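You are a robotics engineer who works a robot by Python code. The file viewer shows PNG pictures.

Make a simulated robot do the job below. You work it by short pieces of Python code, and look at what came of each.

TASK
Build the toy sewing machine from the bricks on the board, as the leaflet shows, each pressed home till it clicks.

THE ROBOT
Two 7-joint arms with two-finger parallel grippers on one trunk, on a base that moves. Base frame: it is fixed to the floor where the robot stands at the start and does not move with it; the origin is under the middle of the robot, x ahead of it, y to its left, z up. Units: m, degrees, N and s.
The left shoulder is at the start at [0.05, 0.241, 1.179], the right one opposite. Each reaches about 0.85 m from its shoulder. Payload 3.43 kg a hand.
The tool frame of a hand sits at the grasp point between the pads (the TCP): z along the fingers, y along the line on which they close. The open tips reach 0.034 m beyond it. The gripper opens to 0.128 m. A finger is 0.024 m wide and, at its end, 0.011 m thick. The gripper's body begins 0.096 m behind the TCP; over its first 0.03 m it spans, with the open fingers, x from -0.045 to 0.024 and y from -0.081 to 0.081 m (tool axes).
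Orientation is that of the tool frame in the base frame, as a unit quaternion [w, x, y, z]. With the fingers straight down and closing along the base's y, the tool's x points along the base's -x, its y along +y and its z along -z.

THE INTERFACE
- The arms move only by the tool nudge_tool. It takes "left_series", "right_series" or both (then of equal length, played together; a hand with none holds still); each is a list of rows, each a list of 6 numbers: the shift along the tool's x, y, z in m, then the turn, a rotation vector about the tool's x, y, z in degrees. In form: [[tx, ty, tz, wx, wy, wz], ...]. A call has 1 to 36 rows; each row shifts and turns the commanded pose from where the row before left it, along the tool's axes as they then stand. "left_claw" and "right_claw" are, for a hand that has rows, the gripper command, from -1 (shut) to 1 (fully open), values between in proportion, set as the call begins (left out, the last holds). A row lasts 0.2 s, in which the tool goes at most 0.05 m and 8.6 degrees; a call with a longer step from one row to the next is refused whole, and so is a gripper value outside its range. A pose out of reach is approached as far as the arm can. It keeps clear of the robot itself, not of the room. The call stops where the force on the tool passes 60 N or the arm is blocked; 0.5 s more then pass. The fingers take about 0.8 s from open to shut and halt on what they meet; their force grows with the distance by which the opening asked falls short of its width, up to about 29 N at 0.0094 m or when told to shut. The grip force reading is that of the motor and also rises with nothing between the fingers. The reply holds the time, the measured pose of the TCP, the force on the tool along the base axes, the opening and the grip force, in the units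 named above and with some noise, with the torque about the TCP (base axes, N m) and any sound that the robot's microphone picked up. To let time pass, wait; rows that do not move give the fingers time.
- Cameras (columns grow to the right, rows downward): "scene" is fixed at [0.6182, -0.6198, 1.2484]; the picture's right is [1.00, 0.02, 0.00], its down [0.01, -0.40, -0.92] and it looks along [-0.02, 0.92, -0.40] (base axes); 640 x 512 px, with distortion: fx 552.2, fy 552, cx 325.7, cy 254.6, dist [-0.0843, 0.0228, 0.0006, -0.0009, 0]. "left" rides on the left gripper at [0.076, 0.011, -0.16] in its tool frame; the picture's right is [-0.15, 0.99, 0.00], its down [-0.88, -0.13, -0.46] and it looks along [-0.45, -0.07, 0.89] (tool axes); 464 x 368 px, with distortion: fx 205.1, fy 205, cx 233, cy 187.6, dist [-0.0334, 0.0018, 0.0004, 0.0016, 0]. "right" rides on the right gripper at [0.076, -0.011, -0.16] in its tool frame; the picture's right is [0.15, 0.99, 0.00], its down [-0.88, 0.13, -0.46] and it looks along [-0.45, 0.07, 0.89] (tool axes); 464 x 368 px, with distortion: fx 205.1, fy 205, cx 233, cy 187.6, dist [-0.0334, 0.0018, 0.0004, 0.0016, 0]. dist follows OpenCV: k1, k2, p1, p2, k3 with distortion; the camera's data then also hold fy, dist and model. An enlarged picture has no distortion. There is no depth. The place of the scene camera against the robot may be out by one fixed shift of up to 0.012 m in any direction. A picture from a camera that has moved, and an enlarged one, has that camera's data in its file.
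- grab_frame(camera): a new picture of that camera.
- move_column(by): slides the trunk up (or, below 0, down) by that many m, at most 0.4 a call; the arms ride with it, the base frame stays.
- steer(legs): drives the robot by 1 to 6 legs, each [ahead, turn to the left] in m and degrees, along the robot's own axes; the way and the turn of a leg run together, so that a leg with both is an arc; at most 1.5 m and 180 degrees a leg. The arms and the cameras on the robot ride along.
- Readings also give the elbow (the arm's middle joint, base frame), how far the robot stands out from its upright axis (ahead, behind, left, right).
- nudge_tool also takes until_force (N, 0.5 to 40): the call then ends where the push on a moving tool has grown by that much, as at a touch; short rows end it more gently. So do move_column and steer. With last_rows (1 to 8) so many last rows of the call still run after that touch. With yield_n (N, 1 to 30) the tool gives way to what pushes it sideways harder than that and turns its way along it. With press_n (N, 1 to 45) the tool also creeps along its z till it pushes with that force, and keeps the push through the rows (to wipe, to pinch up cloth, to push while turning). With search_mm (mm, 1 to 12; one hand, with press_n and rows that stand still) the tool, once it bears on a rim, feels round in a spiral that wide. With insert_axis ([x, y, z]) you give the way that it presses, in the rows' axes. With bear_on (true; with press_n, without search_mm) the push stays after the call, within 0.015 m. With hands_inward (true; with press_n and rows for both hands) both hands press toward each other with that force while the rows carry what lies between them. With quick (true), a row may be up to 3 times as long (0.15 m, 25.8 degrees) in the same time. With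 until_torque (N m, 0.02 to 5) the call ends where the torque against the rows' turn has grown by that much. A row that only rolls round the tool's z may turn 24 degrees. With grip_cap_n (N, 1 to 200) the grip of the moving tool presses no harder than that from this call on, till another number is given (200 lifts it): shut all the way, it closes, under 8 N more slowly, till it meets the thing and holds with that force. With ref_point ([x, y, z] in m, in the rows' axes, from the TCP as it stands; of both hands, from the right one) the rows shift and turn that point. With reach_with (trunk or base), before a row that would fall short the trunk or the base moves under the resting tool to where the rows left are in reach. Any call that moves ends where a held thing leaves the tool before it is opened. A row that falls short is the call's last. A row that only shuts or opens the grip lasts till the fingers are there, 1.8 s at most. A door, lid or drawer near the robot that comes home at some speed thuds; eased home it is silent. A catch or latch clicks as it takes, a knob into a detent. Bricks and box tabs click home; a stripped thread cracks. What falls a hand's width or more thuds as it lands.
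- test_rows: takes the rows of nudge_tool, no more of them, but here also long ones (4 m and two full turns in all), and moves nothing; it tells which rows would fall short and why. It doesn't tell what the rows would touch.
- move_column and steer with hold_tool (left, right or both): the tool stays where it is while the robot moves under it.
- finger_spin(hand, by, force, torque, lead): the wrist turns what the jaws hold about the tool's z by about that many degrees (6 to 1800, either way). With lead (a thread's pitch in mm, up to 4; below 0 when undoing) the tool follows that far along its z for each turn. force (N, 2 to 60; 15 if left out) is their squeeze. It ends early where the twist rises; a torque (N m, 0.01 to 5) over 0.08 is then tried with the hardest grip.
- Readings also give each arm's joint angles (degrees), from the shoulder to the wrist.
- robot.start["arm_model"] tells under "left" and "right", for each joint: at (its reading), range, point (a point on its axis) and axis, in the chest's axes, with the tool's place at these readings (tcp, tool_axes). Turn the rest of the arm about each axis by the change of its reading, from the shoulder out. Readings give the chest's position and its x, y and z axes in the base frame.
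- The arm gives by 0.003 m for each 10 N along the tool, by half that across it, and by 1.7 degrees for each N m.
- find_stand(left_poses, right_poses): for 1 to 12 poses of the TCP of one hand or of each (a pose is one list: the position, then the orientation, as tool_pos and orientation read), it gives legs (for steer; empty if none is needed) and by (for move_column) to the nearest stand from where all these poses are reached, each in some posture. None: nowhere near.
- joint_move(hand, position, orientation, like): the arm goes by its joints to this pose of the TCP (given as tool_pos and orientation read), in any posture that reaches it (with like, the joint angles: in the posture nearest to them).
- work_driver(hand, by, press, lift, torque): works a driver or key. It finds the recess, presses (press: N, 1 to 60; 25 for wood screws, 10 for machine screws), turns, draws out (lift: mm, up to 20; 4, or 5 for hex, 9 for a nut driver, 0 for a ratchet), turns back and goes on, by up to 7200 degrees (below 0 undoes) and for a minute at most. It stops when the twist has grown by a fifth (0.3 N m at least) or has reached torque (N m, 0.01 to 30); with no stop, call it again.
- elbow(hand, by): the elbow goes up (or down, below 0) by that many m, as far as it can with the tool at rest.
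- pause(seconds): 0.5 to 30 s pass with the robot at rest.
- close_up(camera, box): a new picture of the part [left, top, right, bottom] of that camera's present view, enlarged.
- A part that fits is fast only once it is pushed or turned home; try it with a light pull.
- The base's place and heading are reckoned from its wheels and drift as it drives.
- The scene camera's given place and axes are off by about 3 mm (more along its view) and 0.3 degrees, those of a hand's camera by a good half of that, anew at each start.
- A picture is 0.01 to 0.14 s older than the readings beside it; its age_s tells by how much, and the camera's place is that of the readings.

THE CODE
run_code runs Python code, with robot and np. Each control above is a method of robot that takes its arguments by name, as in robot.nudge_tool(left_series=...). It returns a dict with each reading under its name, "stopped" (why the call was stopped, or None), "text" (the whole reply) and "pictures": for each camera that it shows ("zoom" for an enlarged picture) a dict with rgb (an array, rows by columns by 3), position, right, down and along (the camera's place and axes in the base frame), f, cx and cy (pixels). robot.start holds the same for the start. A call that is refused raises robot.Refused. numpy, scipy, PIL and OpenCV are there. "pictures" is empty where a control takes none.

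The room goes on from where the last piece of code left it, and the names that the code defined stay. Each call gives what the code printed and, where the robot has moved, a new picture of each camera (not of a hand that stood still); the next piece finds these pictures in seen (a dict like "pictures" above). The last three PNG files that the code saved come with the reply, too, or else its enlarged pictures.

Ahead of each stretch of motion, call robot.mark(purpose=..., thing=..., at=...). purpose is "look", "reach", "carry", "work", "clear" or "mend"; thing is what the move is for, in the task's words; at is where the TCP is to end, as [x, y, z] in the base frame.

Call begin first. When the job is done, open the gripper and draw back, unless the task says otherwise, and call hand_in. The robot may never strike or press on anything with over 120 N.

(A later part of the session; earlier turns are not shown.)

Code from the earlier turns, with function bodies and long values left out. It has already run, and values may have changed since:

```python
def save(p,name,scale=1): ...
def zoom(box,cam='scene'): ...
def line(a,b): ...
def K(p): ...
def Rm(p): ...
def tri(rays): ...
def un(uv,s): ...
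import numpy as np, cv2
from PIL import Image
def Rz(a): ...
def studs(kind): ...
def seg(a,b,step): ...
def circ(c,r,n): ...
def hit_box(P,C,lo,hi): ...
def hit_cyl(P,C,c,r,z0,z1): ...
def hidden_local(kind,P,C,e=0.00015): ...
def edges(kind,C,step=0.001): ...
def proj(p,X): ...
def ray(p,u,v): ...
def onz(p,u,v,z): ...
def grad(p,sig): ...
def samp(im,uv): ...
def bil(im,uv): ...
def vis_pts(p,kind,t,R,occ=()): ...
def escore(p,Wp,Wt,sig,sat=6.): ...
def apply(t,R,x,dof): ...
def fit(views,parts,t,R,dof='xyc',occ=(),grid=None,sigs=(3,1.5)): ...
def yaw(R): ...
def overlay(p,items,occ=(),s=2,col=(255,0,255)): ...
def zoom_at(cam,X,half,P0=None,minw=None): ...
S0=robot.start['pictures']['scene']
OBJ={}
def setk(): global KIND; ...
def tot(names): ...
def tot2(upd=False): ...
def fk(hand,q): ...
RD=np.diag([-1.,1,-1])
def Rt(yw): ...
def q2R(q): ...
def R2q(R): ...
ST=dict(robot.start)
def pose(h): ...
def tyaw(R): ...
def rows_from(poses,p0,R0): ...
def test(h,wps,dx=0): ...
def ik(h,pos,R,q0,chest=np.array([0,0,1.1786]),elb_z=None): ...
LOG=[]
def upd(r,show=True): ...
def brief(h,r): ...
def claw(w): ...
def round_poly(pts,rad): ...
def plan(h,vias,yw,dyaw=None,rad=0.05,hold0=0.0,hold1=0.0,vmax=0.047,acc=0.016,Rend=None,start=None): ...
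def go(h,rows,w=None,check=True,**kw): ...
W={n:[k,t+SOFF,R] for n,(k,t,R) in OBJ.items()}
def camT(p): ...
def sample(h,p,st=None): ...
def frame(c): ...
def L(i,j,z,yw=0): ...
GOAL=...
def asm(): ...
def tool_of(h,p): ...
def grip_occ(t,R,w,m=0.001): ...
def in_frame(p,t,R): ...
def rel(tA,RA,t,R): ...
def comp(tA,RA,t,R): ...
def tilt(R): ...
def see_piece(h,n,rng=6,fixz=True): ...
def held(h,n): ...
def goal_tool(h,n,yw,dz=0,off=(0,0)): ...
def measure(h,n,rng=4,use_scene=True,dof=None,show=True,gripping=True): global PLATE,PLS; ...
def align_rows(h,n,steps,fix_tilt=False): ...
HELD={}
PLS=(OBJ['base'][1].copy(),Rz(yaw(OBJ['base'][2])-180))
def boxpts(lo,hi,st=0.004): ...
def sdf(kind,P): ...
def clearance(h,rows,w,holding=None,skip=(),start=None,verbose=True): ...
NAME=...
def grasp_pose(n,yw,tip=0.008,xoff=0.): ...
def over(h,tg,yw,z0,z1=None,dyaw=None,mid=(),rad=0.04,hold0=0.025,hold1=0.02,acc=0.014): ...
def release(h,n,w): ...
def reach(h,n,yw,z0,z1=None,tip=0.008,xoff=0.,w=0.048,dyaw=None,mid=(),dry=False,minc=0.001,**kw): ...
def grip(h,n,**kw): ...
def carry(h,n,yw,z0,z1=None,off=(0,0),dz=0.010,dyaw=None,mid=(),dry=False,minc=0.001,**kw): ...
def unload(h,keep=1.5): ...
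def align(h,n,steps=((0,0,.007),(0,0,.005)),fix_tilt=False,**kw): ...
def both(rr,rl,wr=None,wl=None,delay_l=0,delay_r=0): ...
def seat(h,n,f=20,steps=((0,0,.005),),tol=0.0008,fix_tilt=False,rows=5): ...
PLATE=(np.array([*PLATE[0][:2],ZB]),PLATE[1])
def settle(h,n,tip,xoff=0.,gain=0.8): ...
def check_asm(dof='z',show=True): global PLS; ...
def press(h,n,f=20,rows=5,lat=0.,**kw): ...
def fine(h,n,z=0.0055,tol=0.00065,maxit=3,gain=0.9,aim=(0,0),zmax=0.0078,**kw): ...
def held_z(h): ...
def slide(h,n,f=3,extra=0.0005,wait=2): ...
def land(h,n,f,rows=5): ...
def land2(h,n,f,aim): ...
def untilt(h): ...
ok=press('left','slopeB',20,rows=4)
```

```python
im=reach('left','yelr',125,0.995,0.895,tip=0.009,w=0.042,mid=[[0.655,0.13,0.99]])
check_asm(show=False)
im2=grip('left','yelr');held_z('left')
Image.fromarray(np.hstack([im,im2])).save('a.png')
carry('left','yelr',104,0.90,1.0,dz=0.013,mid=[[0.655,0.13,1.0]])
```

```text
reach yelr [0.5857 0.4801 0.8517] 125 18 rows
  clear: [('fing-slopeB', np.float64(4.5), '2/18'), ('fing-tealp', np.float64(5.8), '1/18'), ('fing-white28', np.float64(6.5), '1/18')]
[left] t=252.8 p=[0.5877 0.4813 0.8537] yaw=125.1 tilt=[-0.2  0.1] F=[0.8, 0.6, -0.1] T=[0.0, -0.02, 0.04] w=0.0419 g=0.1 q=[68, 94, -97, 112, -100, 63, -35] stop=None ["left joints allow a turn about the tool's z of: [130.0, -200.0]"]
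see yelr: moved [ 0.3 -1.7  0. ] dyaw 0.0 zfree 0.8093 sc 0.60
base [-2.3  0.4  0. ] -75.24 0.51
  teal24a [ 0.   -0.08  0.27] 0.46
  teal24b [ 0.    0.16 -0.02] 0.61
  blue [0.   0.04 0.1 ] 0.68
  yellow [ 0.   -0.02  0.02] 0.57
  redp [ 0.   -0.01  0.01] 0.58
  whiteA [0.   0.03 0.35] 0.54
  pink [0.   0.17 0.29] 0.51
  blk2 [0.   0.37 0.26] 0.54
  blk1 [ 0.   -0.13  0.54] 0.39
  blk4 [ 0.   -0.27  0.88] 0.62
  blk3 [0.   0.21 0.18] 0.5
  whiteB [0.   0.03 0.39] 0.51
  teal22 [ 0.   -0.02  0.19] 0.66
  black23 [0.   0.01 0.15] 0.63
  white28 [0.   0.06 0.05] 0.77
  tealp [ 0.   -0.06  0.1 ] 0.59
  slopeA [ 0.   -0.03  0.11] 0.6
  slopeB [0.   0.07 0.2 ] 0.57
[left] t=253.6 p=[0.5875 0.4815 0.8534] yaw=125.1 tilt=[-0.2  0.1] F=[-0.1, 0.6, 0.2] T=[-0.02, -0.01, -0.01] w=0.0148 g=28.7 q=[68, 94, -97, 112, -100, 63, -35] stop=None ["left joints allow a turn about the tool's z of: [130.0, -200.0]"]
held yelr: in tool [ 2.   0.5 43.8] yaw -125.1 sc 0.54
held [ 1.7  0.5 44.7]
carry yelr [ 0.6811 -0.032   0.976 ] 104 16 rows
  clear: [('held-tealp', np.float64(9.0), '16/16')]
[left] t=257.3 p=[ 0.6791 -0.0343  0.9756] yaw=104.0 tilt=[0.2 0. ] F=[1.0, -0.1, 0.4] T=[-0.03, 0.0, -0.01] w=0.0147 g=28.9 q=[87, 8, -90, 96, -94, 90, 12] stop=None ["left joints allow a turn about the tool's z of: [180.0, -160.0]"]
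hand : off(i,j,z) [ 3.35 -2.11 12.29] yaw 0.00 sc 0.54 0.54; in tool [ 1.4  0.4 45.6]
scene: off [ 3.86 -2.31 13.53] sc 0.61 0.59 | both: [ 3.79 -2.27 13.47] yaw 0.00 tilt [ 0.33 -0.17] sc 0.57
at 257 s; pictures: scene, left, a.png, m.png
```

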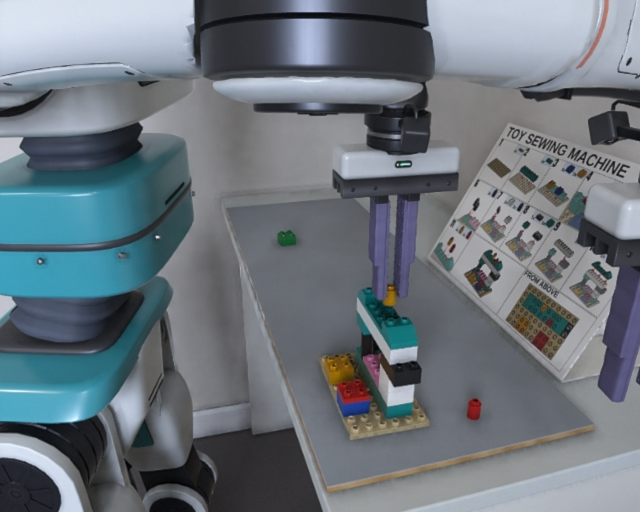

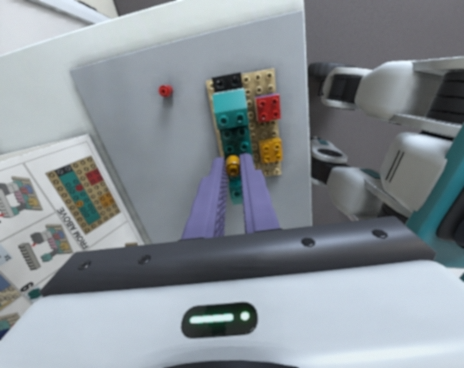

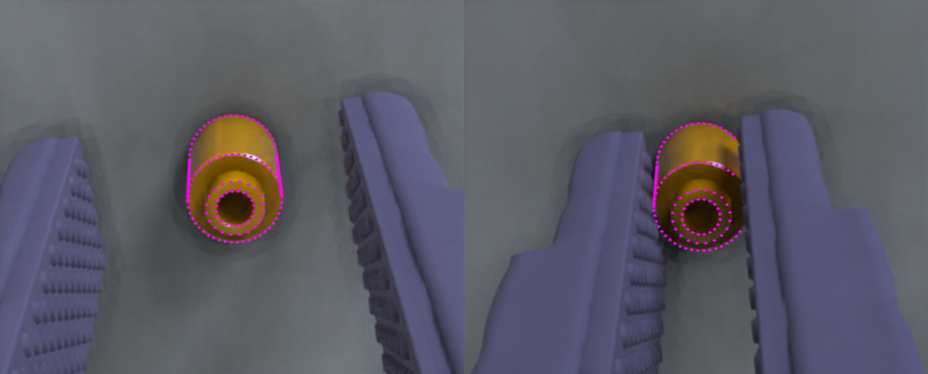

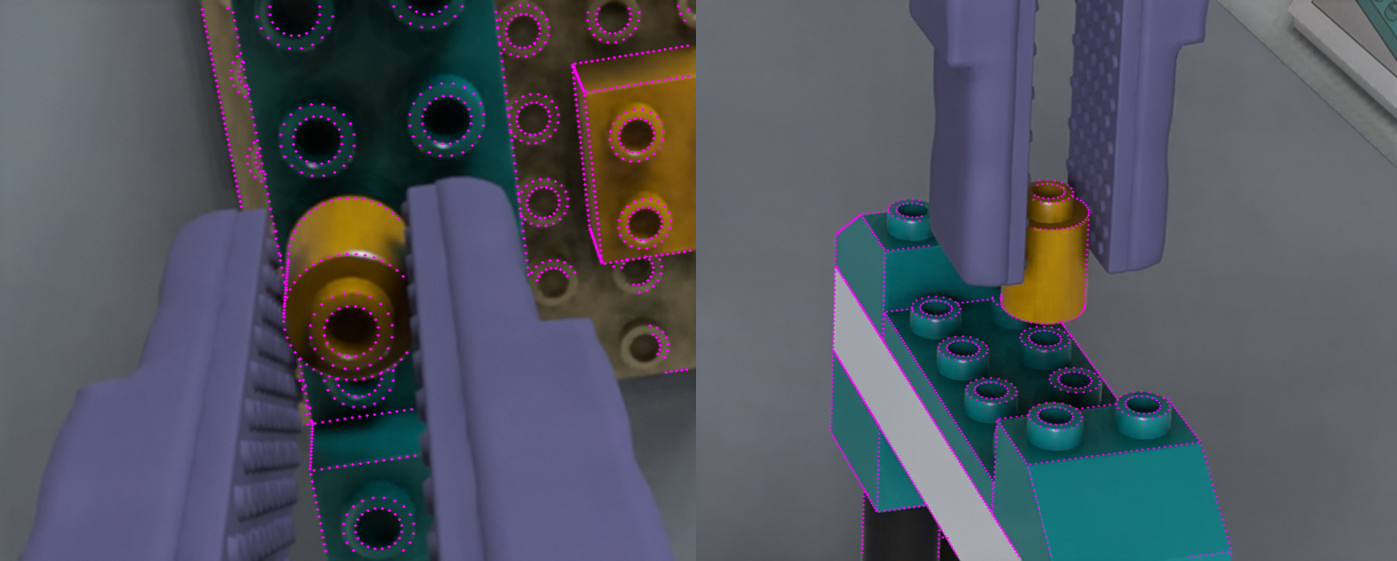

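```python
print(land('left','yelr',14))
```

```text
[left] t=258.1 p=[ 0.6796 -0.0296  0.9679] yaw=104.0 tilt=[0.1 0.1] F=[0.6, 0.2, -0.1] T=[0.02, 0.0, 0.02] w=0.0147 g=28.9 q=[86, 9, -91, 97, -94, 89, 12] stop=None ["left joints allow a turn about the tool's z of: [180.0, -160.0]"]
hand : off(i,j,z) [-1.56 -0.48  4.05] yaw 0.00 sc 0.53 0.54; in tool [ 1.3  0.5 45.7]
scene: off [-1.22 -0.65  5.07] sc 0.60 0.59 | both: [-1.35 -0.59  4.99] yaw 0.00 tilt [ 0.28 -0.07] sc 0.56
   cmd [-3.59  2.04 -7.77] got [-5.14  1.67 -8.48]
[left] t=259.4 p=[ 0.6817 -0.0302  0.9656] yaw=104.0 tilt=[0.1 0.1] F=[0.2, 0.8, 1.9] T=[0.04, -0.01, 0.01] w=0.0147 g=29.6 q=[86, 8, -91, 96, -95, 89, 11] stop=None ["left joints allow a turn about the tool's z of: [180.0, -160.0]"]
hand : off(i,j,z) [-0.92  0.04  1.06] yaw 0.00 sc 0.52 0.54; in tool [ 1.   0.5 46.4]
  plate moved in scene by [ 0.8 -0.6  0. ] -0.09
scene: off [-0.22 -0.03  2.87] sc 0.60 0.59 | both: [-0.2  -0.06  2.88] yaw 0.00 tilt [0.31 0.03] sc 0.55
[left] t=260.4 p=[ 0.6819 -0.0316  0.9616] yaw=104.0 tilt=[0.2 0. ] F=[-0.9, 2.0, 12.8] T=[0.05, 0.06, -0.02] w=0.0147 g=29.4 q=[85, 8, -91, 96, -95, 89, 11] stop=None ["left joints allow a turn about the tool's z of: [180.0, -170.0]", 'heard: click']
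hand : off(i,j,z) [-0.82  0.21 -1.77] yaw 0.00 sc 0.52 0.54; in tool [ 1.   0.5 46.2]
scene: off [-0.13  0.09 -0.15] sc 0.57 0.59 | both: [-0.38  0.11 -0.28] yaw 0.00 tilt [ 0.45 -0.19] sc 0.53
True
at 260 s; pictures: scene, left, m.png
```

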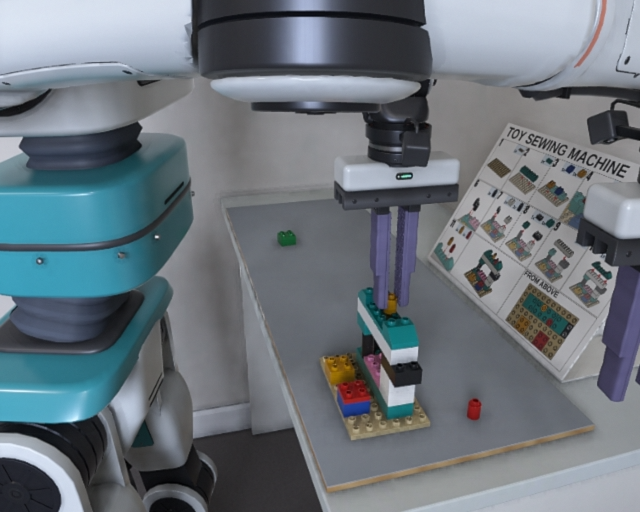

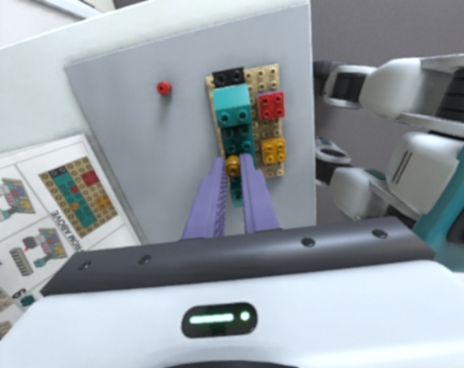

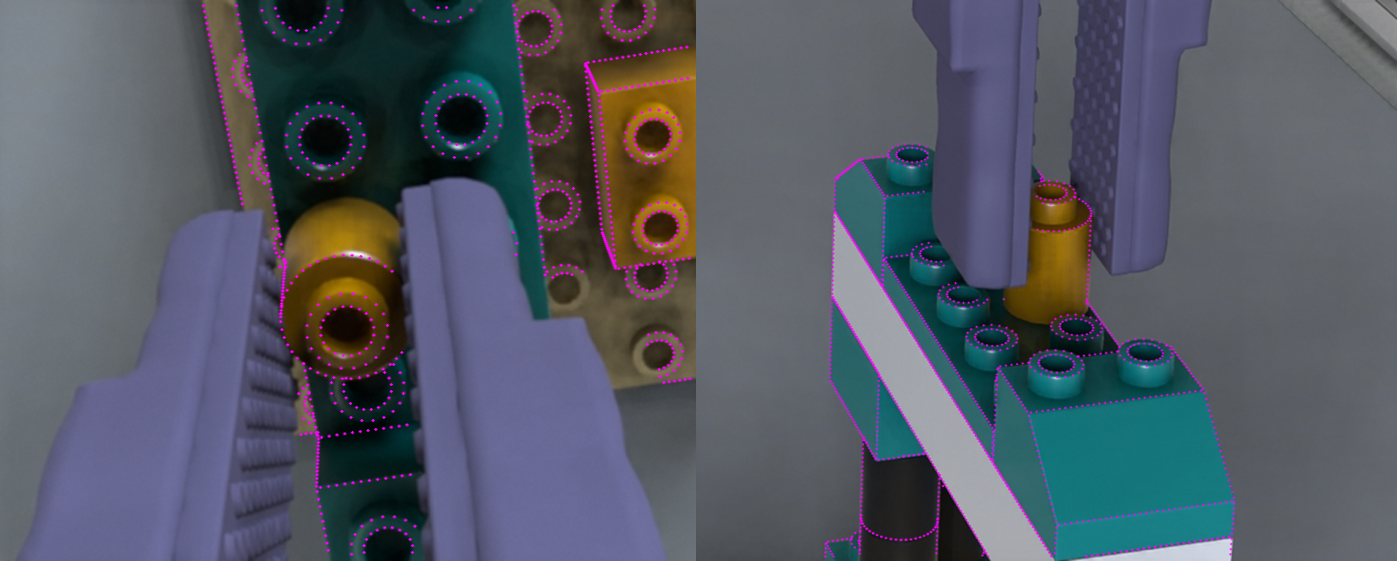

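```python
unload('left');release('left','yelr',0.034)
p0,_=pose('left');REST=np.array([0.60,0.36,1.0])
rl=plan('left',[[p0[0],p0[1],1.0],REST],104,hold0=0.03,acc=0.014);clearance('left',rl,0.034)
tgr,yr=grasp_pose('redr',-52,0.009,0.0065);print(pose('right')[0],tgr)
rr=over('right',tgr,yr,0.0,0.905);clearance('right',rr,0.034);print(len(rl),len(rr))
robot.mark(purpose='reach',thing=NAME['redr'],at=tgr.tolist())
both(rr,rl,wr=0.034,delay_r=5)
im=see_piece('right','redr');Image.fromarray(im).save('a.png')
print('in tool',(pose('right')[1].T@(W['redr'][1]-pose('right')[0])*1e3).round(1))
```

```text
[left] t=260.8 p=[ 0.6819 -0.0317  0.9617] yaw=104.0 tilt=[0.1 0.1] F=[0.1, -0.5, 2.0] T=[0.01, -0.02, 0.04] w=0.0147 g=28.6 q=[86, 8, -91, 96, -95, 89, 11] stop=None ["left joints allow a turn about the tool's z of: [180.0, -160.0]"]
[left] t=261.8 p=[ 0.6813 -0.0301  0.9598] yaw=104.0 tilt=[0.2 0.1] F=[0.0, -0.5, -0.5] T=[0.03, 0.04, -0.02] w=0.0342 g=0.1 q=[85, 8, -91, 96, -95, 89, 11] stop=None ["left joints allow a turn about the tool's z of: [180.0, -160.0]"]
  clear: [('fing-tealp', np.float64(6.5), '1/13'), ('fing-slopeA', np.float64(8.4), '1/13'), ('fing-yelr', np.float64(8.8), '1/13')]
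[ 0.8656 -0.2419  0.9951] [ 0.7764204  -0.08661263  0.8517    ]
  clear: [('fing-redr', np.float64(9.3), '8/9')]
13 9
[right] t=265.6 p=[ 0.7763 -0.0859  0.8514] yaw=-51.8 tilt=[ 0.2 -0.1] F=[-0.1, -0.6, 0.2] T=[0.01, 0.02, 0.0] w=0.0343 g=0.1 q=[82, 20, -106, 82, -95, 71, -64] stop=None ["left joints allow a turn about the tool's z of: [140.0, -200.0]", "right joints allow a turn about the tool's z of: [240.0, -100.0]"]
[left] t=265.6 p=[0.5999 0.3584 1.0011] yaw=104.0 tilt=[0.2 0.1] F=[0.1, -0.3, -0.5] T=[0.01, 0.02, 0.05] w=0.0342 g=0.1 q=[84, 88, -82, 132, -90, 91, -33] stop=None ["left joints allow a turn about the tool's z of: [140.0, -200.0]", "right joints allow a turn about the tool's z of: [240.0, -100.0]"]
see redr: moved [ 1.7 -0.1  0. ] dyaw 0.0 zfree 0.8101 sc 0.59
in tool [-8.1  0.8 42.7]
at 266 s; pictures: scene, right, left, a.png
```

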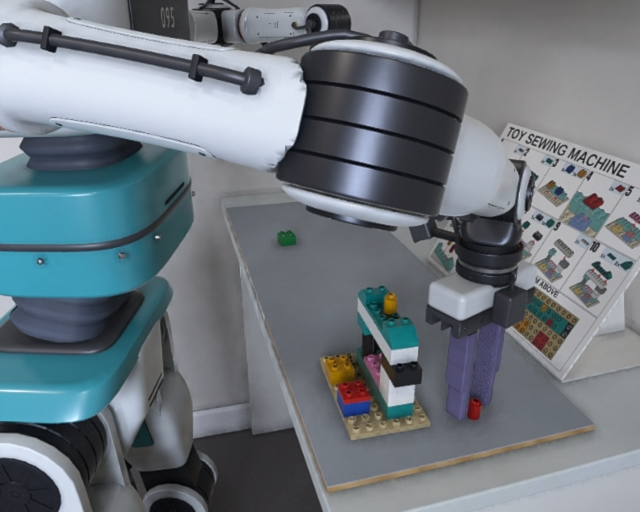

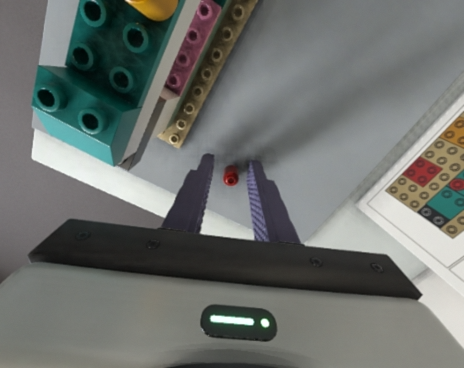

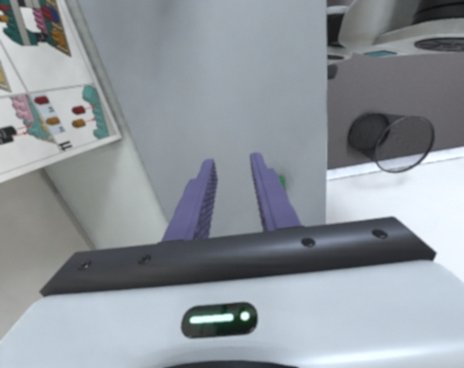

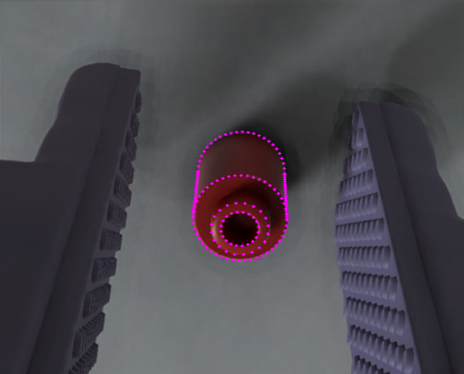

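```python
settle('right','redr',0.0087,xoff=0.0063,gain=1.0)
im=grip('right','redr');held_z('right');Image.fromarray(im).save('a.png')
save(zoom_at('scene',OBJ['redr'][1]+[0,0,.012],0.02,S0),'b.png')
BIAS=np.zeros(3)
carry('right','redr',-75,1.0,1.005,off=(-0.0015,0),dz=0.021,dry=True)
```

```text
[right] t=266.1 p=[ 0.7776 -0.0866  0.8516] yaw=-51.7 tilt=[ 0.2 -0.2] F=[-0.5, 0.3, 0.3] T=[0.01, 0.0, -0.01] w=0.0343 g=0.1 q=[82, 20, -106, 82, -95, 71, -64] stop=None ["right joints allow a turn about the tool's z of: [240.0, -100.0]"]
[right] t=266.9 p=[ 0.7775 -0.0865  0.8516] yaw=-51.7 tilt=[ 0.2 -0.2] F=[0.4, 0.1, 0.7] T=[0.02, 0.04, 0.01] w=0.0141 g=28.9 q=[82, 20, -106, 82, -95, 71, -64] stop=None ["right joints allow a turn about the tool's z of: [240.0, -100.0]"]
held redr: in tool [-5.5 -0.3 41.1] yaw 51.7 sc 0.56
held [-6.2 -0.2 42.9]
carry redr [ 0.6727 -0.061   0.9812] -75 9 rows
  clear: [('held-slopeB', np.float64(6.3), '9/9'), ('fing-yelr', np.float64(9.8), '9/9')]
every row is in reach
at 267 s; pictures: scene, right, a.png, b.png
```

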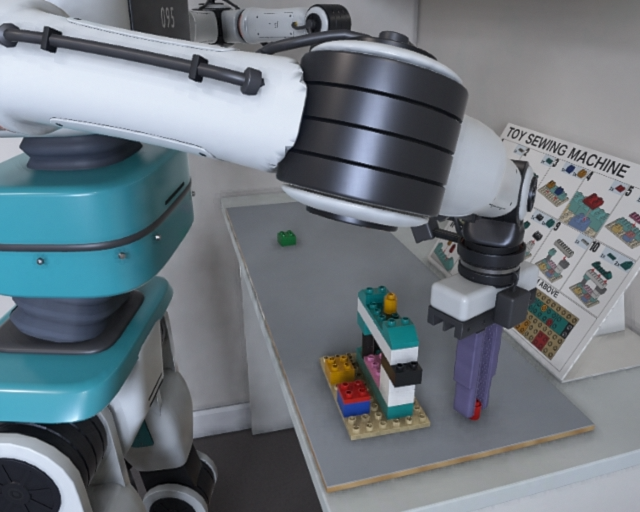

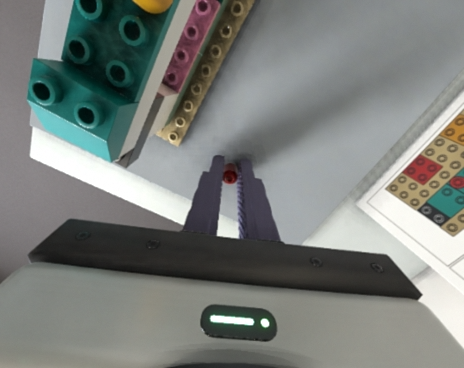

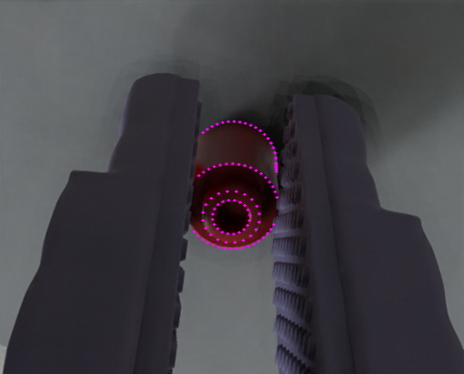

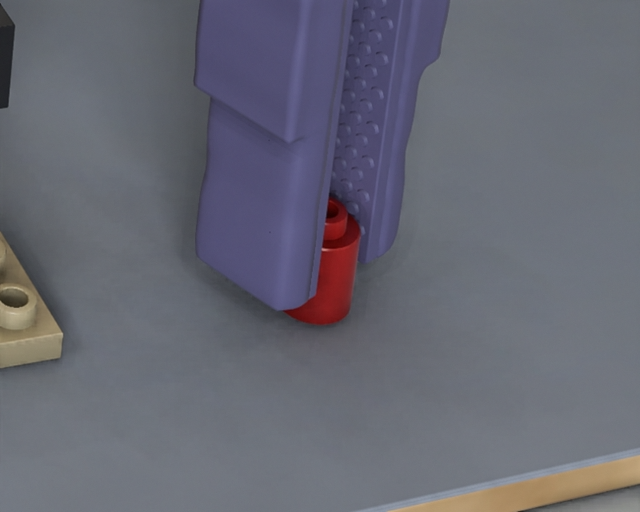

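```python
carry('right','redr',-75,1.0,1.008,off=(-0.002,0),dz=0.021)
```

```text
carry redr [ 0.6725 -0.0605  0.9812] -75 9 rows
  clear: [('held-slopeB', np.float64(6.7), '9/9'), ('fing-yelr', np.float64(9.4), '9/9')]
[right] t=269.2 p=[ 0.6755 -0.062   0.9814] yaw=-75.0 tilt=[-0.3  0.2] F=[-0.3, 0.4, 0.1] T=[0.0, 0.06, 0.0] w=0.0141 g=29.0 q=[98, 25, -101, 110, -86, 80, -21] stop=None ["right joints allow a turn about the tool's z of: [190.0, -150.0]"]
hand : off(i,j,z) [-0.51  1.48 22.33] yaw 0.00 sc 0.58 0.60; in tool [-5.6 -0.2 41.2]
scene: off [ 0.05  1.35 20.65] sc 0.58 0.58 | both: [ 0.17  1.42 20.71] yaw 0.00 tilt [-0.04  0.34] sc 0.57
at 269 s; pictures: scene, right, m.png
```

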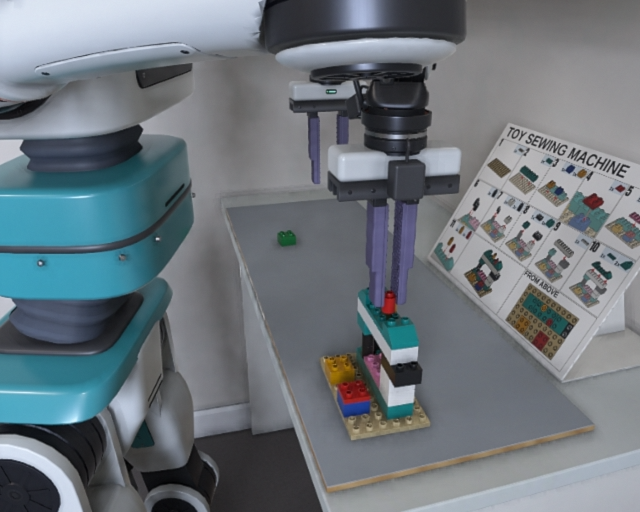

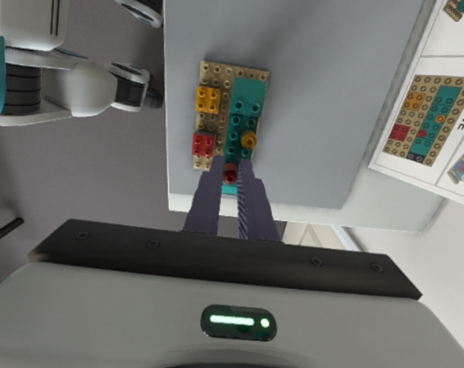

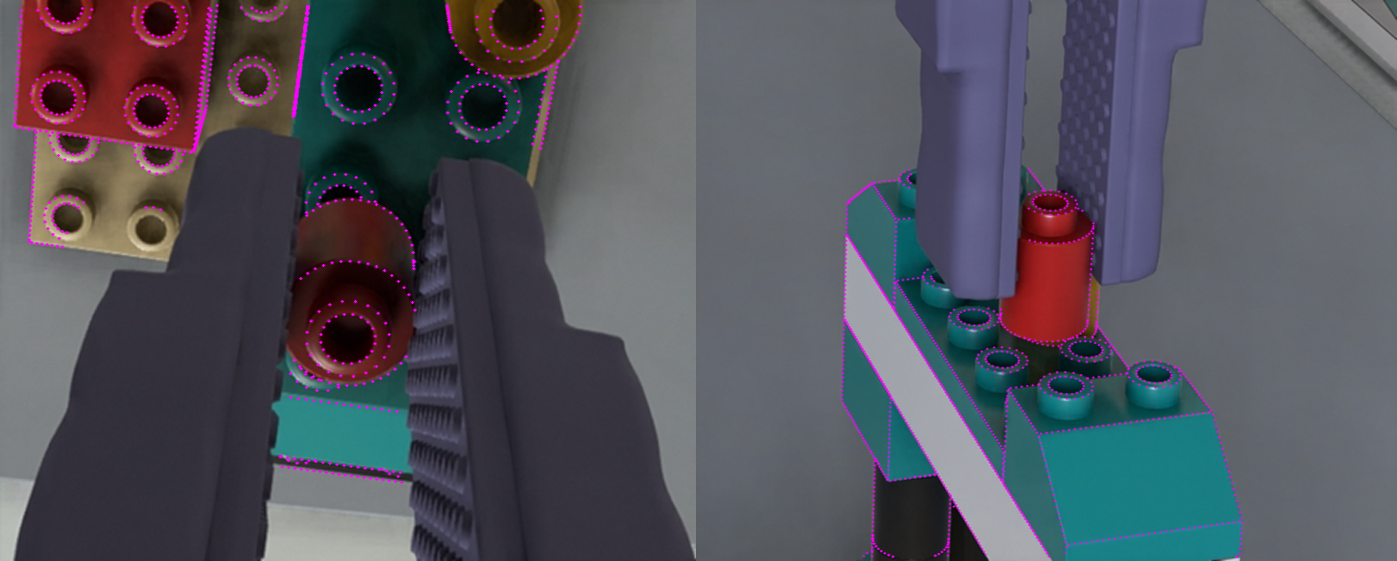

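```python
go('right',align_rows('right','redr',[(-0.0009,0.0009,.017),(-0.001,0.0007,.0115),(-0.001,0.0007,.0062)]),until_force=4)
measure('right','redr',rng=1.5)
```

```text
[right] t=270.2 p=[ 0.6735 -0.061   0.967 ] yaw=-75.0 tilt=[-0.3  0.2] F=[0.3, -0.2, 0.0] T=[-0.01, 0.01, -0.01] w=0.0141 g=29.1 q=[96, 25, -102, 110, -88, 79, -20] stop=None ["right joints allow a turn about the tool's z of: [190.0, -150.0]"]
hand : off(i,j,z) [-0.27  0.66  7.3 ] yaw 0.00 sc 0.58 0.58; in tool [-5.7 -0.3 41.4]
scene: off [0.1  0.74 6.15] sc 0.59 0.58 | both: [0.19 0.73 6.2 ] yaw 0.00 tilt [-0.1   0.44] sc 0.59
at 270 s; pictures: scene, right, m.png
```

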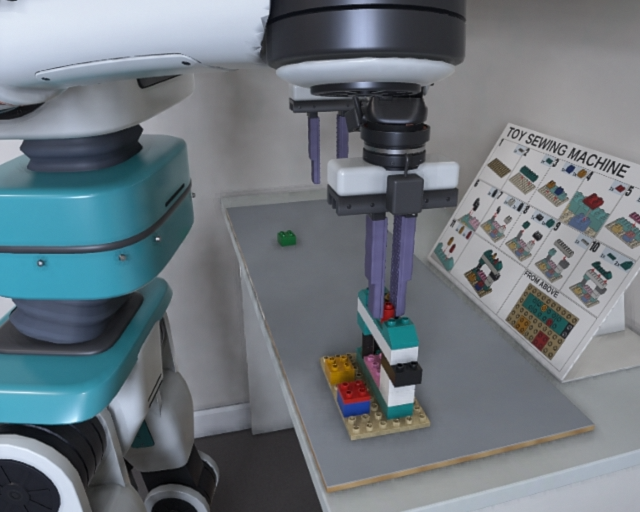

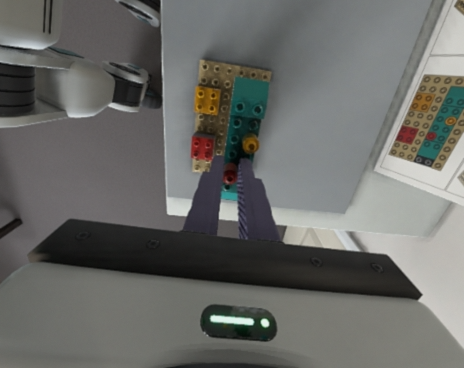

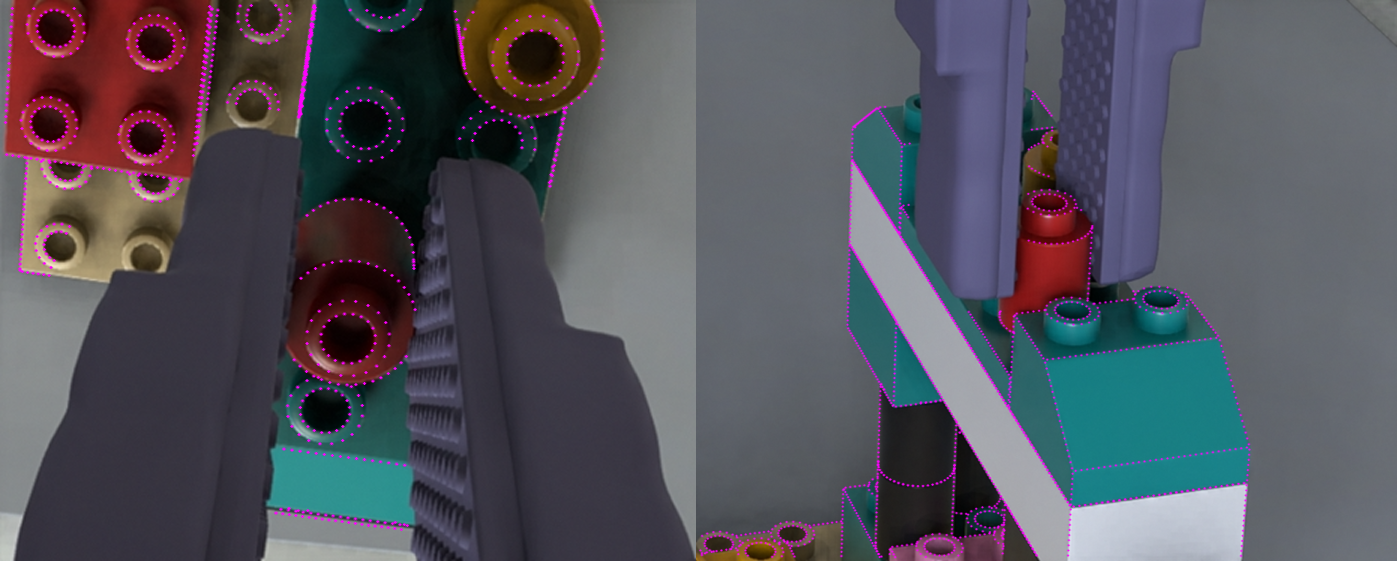

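```python
print(land('right','redr',14))
```

```text
[right] t=271.6 p=[ 0.6712 -0.0604  0.9626] yaw=-75.0 tilt=[0.1 0.2] F=[1.6, 0.0, 2.5] T=[-0.04, -0.05, -0.01] w=0.0141 g=28.9 q=[96, 25, -102, 111, -88, 79, -20] stop=None ["right joints allow a turn about the tool's z of: [190.0, -150.0]"]
hand : off(i,j,z) [-0.74  0.03  4.5 ] yaw 0.00 sc 0.59 0.59; in tool [-5.7 -0.3 41.2]
  plate moved in scene by [-0.6  0.1  0. ] -0.1
scene: off [0.01 0.05 2.75] sc 0.58 0.58 | both: [0.01 0.08 2.78] yaw 0.00 tilt [0.16 0.32] sc 0.58
[right] t=272.5 p=[ 0.6724 -0.0616  0.9602] yaw=-75.0 tilt=[0.1 0.1] F=[-0.7, -2.5, 13.5] T=[-0.1, 0.04, 0.01] w=0.0141 g=29.4 q=[96, 25, -102, 110, -89, 79, -20] stop=None ["right joints allow a turn about the tool's z of: [190.0, -150.0]", 'heard: click']
hand : off(i,j,z) [-0.85 -0.03  1.78] yaw 0.00 sc 0.57 0.59; in tool [-5.7 -0.3 41.4]
scene: off [-0.1   0.08  0.03] sc 0.58 0.58 | both: [-0.11  0.08  0.03] yaw 0.00 tilt [0.17 0.3 ] sc 0.57
True
at 273 s; pictures: scene, right, m.png
```

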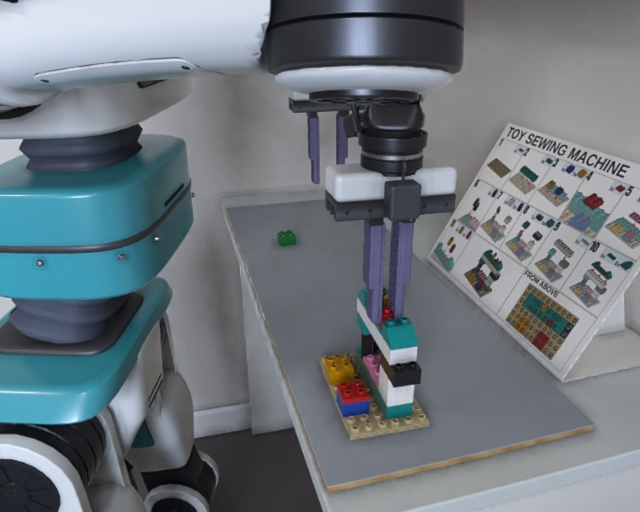

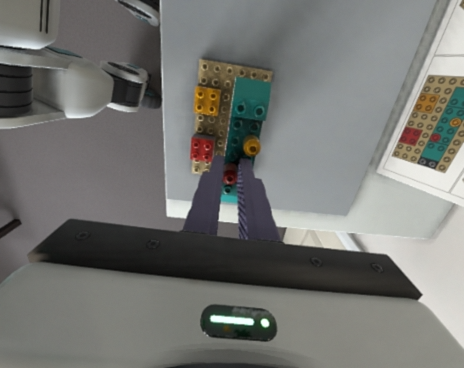

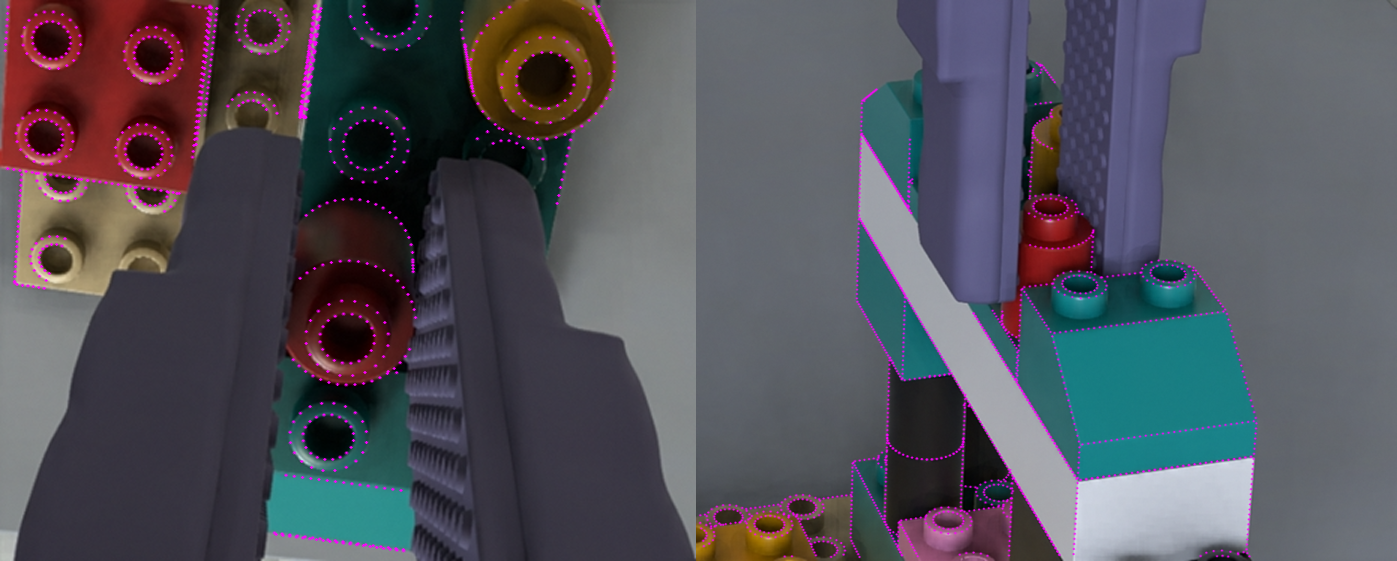

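```python
unload('right');release('right','redr',0.058)
p0,_=pose('right');END=np.array([0.79,-0.17,1.02])
rr=plan('right',[[p0[0],p0[1],1.015],END],-75,hold0=0.035,acc=0.012,rad=0.03);clearance('right',rr,0.058)
robot.mark(purpose='clear',thing='toy sewing machine',at=END.tolist())
go('right',rr)
check_asm()
save(zoom_at('right',PLATE[0]+[0,0,0.06],0.12),'a.png',2)
save(zoom([534,150,640,260]),'b.png')
```

```text
[right] t=272.9 p=[ 0.6725 -0.0616  0.9602] yaw=-75.0 tilt=[-0.1  0.1] F=[-0.2, -1.3, 6.2] T=[-0.07, -0.03, 0.01] w=0.0141 g=29.0 q=[96, 25, -102, 111, -89, 79, -20] stop=None ["right joints allow a turn about the tool's z of: [190.0, -150.0]"]
[right] t=275.0 p=[ 0.6717 -0.0612  0.9626] yaw=-75.0 tilt=[-0.1  0.1] F=[-0.2, -0.3, -0.2] T=[-0.04, -0.01, -0.02] w=0.0575 g=0.0 q=[96, 25, -102, 111, -88, 79, -20] stop=None ["right joints allow a turn about the tool's z of: [190.0, -150.0]"]
  clear: [('fing-slopeB', np.float64(6.0), '1/9'), ('fing-yelr', np.float64(10.1), '1/9'), ('fing-tealp', np.float64(11.9), '1/9')]
[right] t=277.1 p=[ 0.7892 -0.1709  1.0165] yaw=-75.0 tilt=[-0.3  0.2] F=[-0.7, -0.1, -0.9] T=[0.01, -0.01, -0.05] w=0.0575 g=0.1 q=[98, 35, -98, 91, -83, 87, -50] stop=None ["right joints allow a turn about the tool's z of: [220.0, -120.0]"]
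base [-2.5 -0.1  0. ] -75.42 0.52
  teal24a [ 0.   -0.06  0.25] 0.46
  teal24b [0.   0.15 0.04] 0.61
  blue [0.   0.04 0.03] 0.68
  yellow [ 0.   -0.02  0.08] 0.57
  redp [ 0.   -0.02  0.01] 0.58
  whiteA [0.   0.03 0.37] 0.55
  pink [0.   0.19 0.02] 0.5
  blk2 [0.   0.4  0.17] 0.55
  blk1 [0.   0.5  0.31] 0.33
  blk4 [0.   0.37 0.76] 0.49
  blk3 [0.   0.32 0.33] 0.51
  whiteB [0.   0.01 0.39] 0.52
  teal22 [ 0.   -0.02  0.18] 0.66
  black23 [ 0.   -0.01  0.14] 0.63
  white28 [0.   0.05 0.03] 0.77
  tealp [ 0.   -0.06  0.07] 0.58
  slopeA [ 0.   -0.03  0.12] 0.6
  slopeB [0.   0.04 0.17] 0.59
  yelr [ 0.   -0.06  0.15] 0.59
  redr [0.   0.11 0.11] 0.59
at 277 s; pictures: scene, right, c.png, a.png, b.png
```

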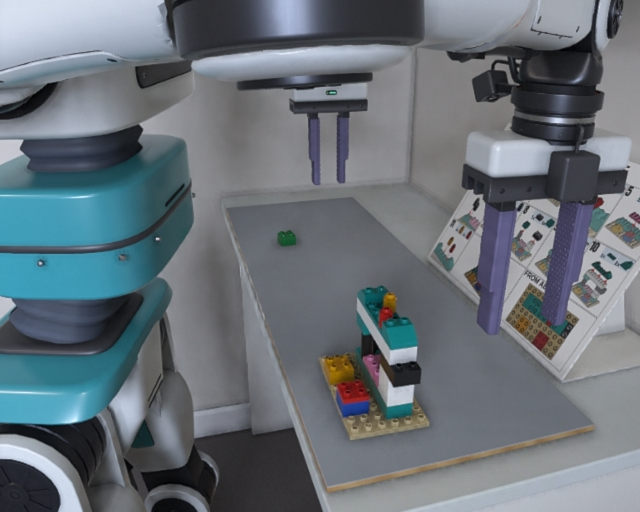

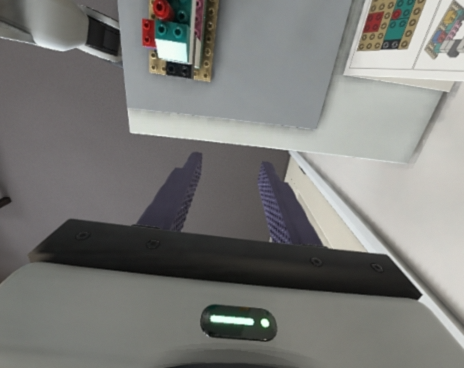

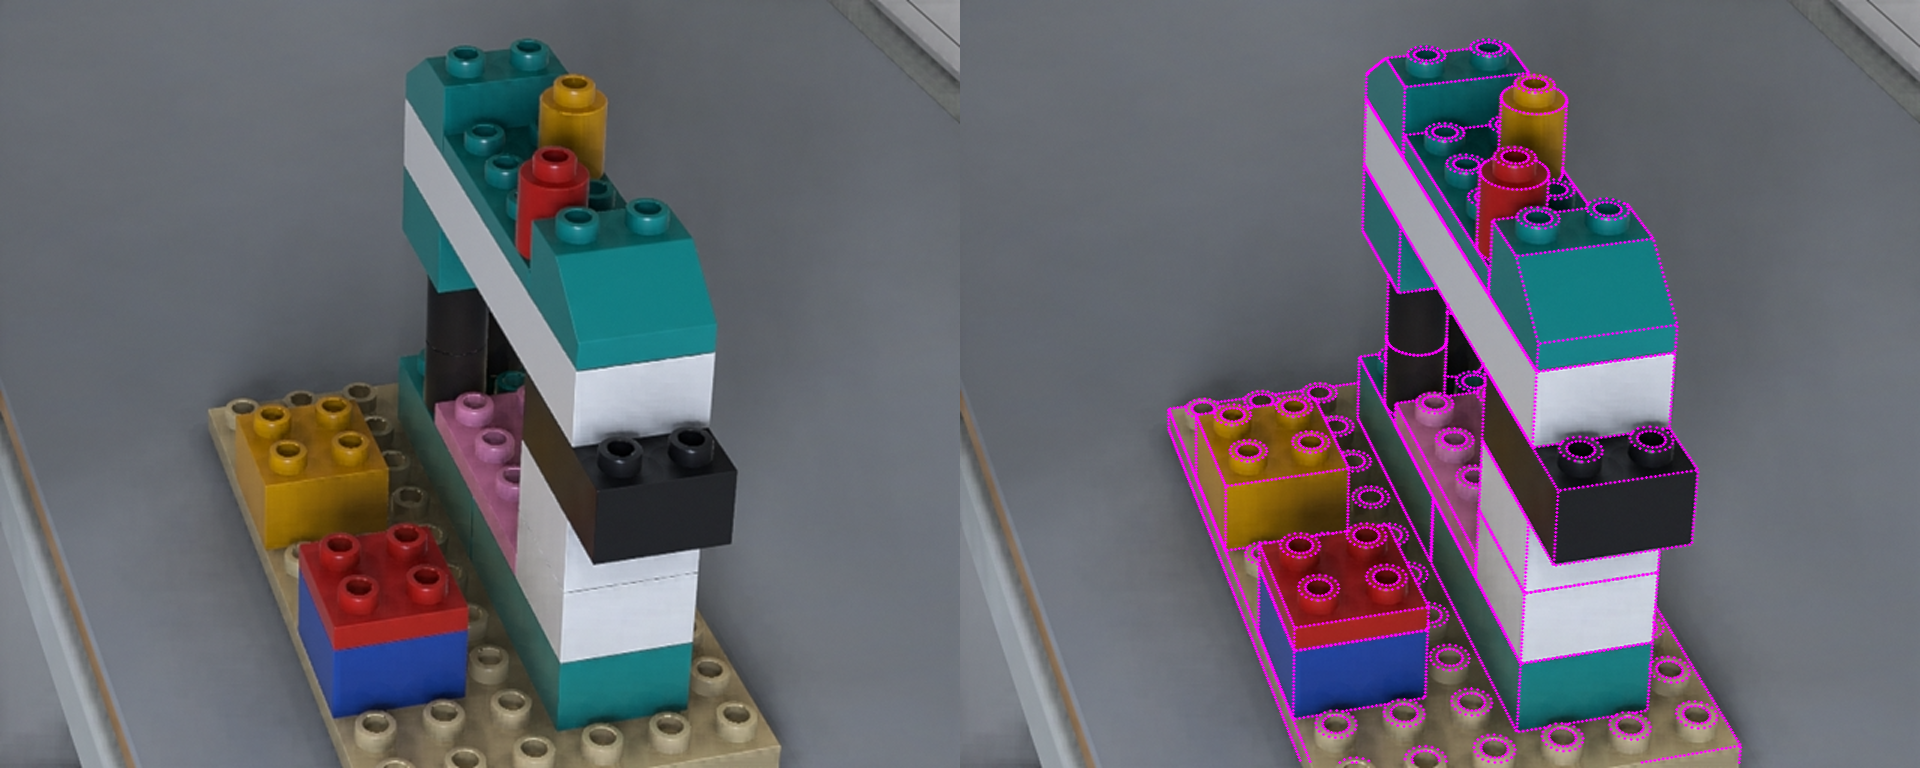

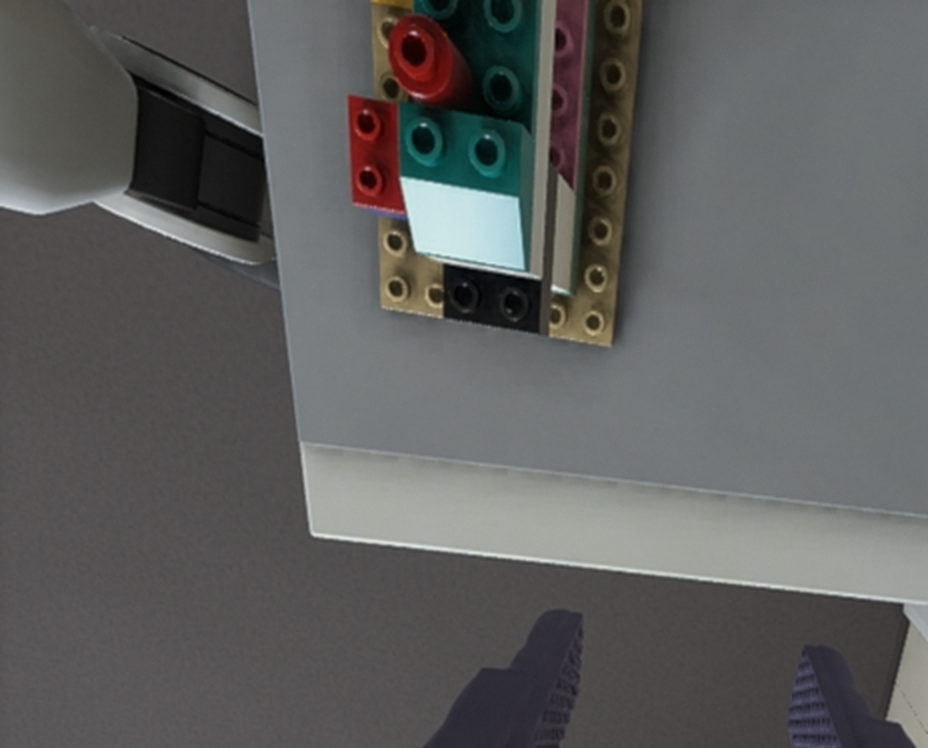

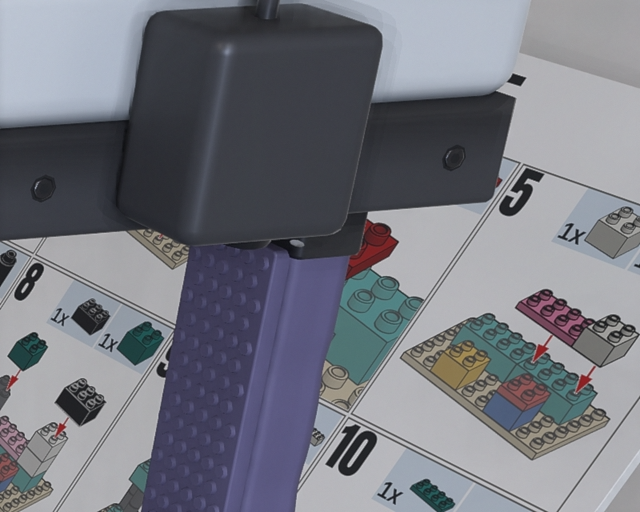

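```python
from collections import Counter
print(Counter(l for t in LOG for l in t.split('\n') if 'heard' in l))
print([l for t in LOG for l in t.split('\n') if 'stopped' in l or 'bump' in l])
k,t,R=OBJ['green'];p=zoom_at('scene',t,0.03,S0);t2,R2,sc=fit([p],k,t,R,'xyc',sigs=(2,1));print('green',((t2-t)*1e3).round(1),round(yaw(R2)-yaw(R),1))
print(ST['left_gripper_width'],ST['right_gripper_width'],ST['left_tool_pos'],ST['right_tool_pos'])
save(zoom([300,270,450,445]),'a.png',1.5)
```

```text
Counter({'heard: click': 20})
['stopped in row 3 (right hand): it sank and bears again, or is held from two sides; the commanded pose is now the measured one']
green [ 0.2 -0.1  0. ] -0.0
0.0342 0.0575 [0.6001, 0.3585, 0.9997] [0.7892, -0.1709, 1.0165]
at 277 s; pictures: a.png
```

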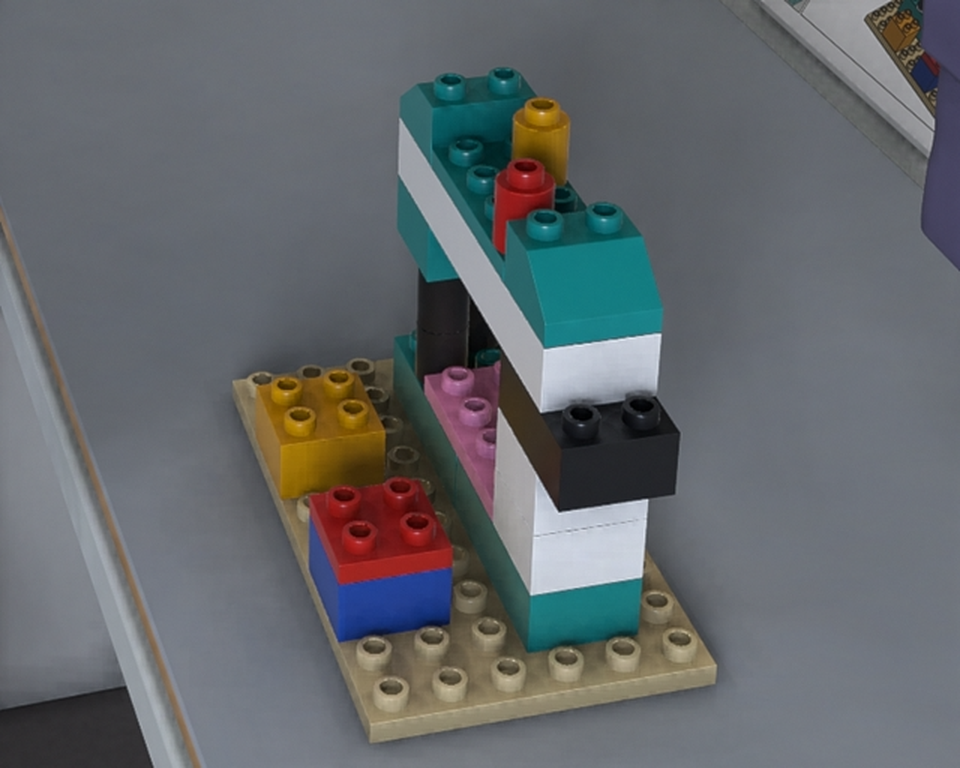

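Request:
hand_in()

```text
Handed in.
```

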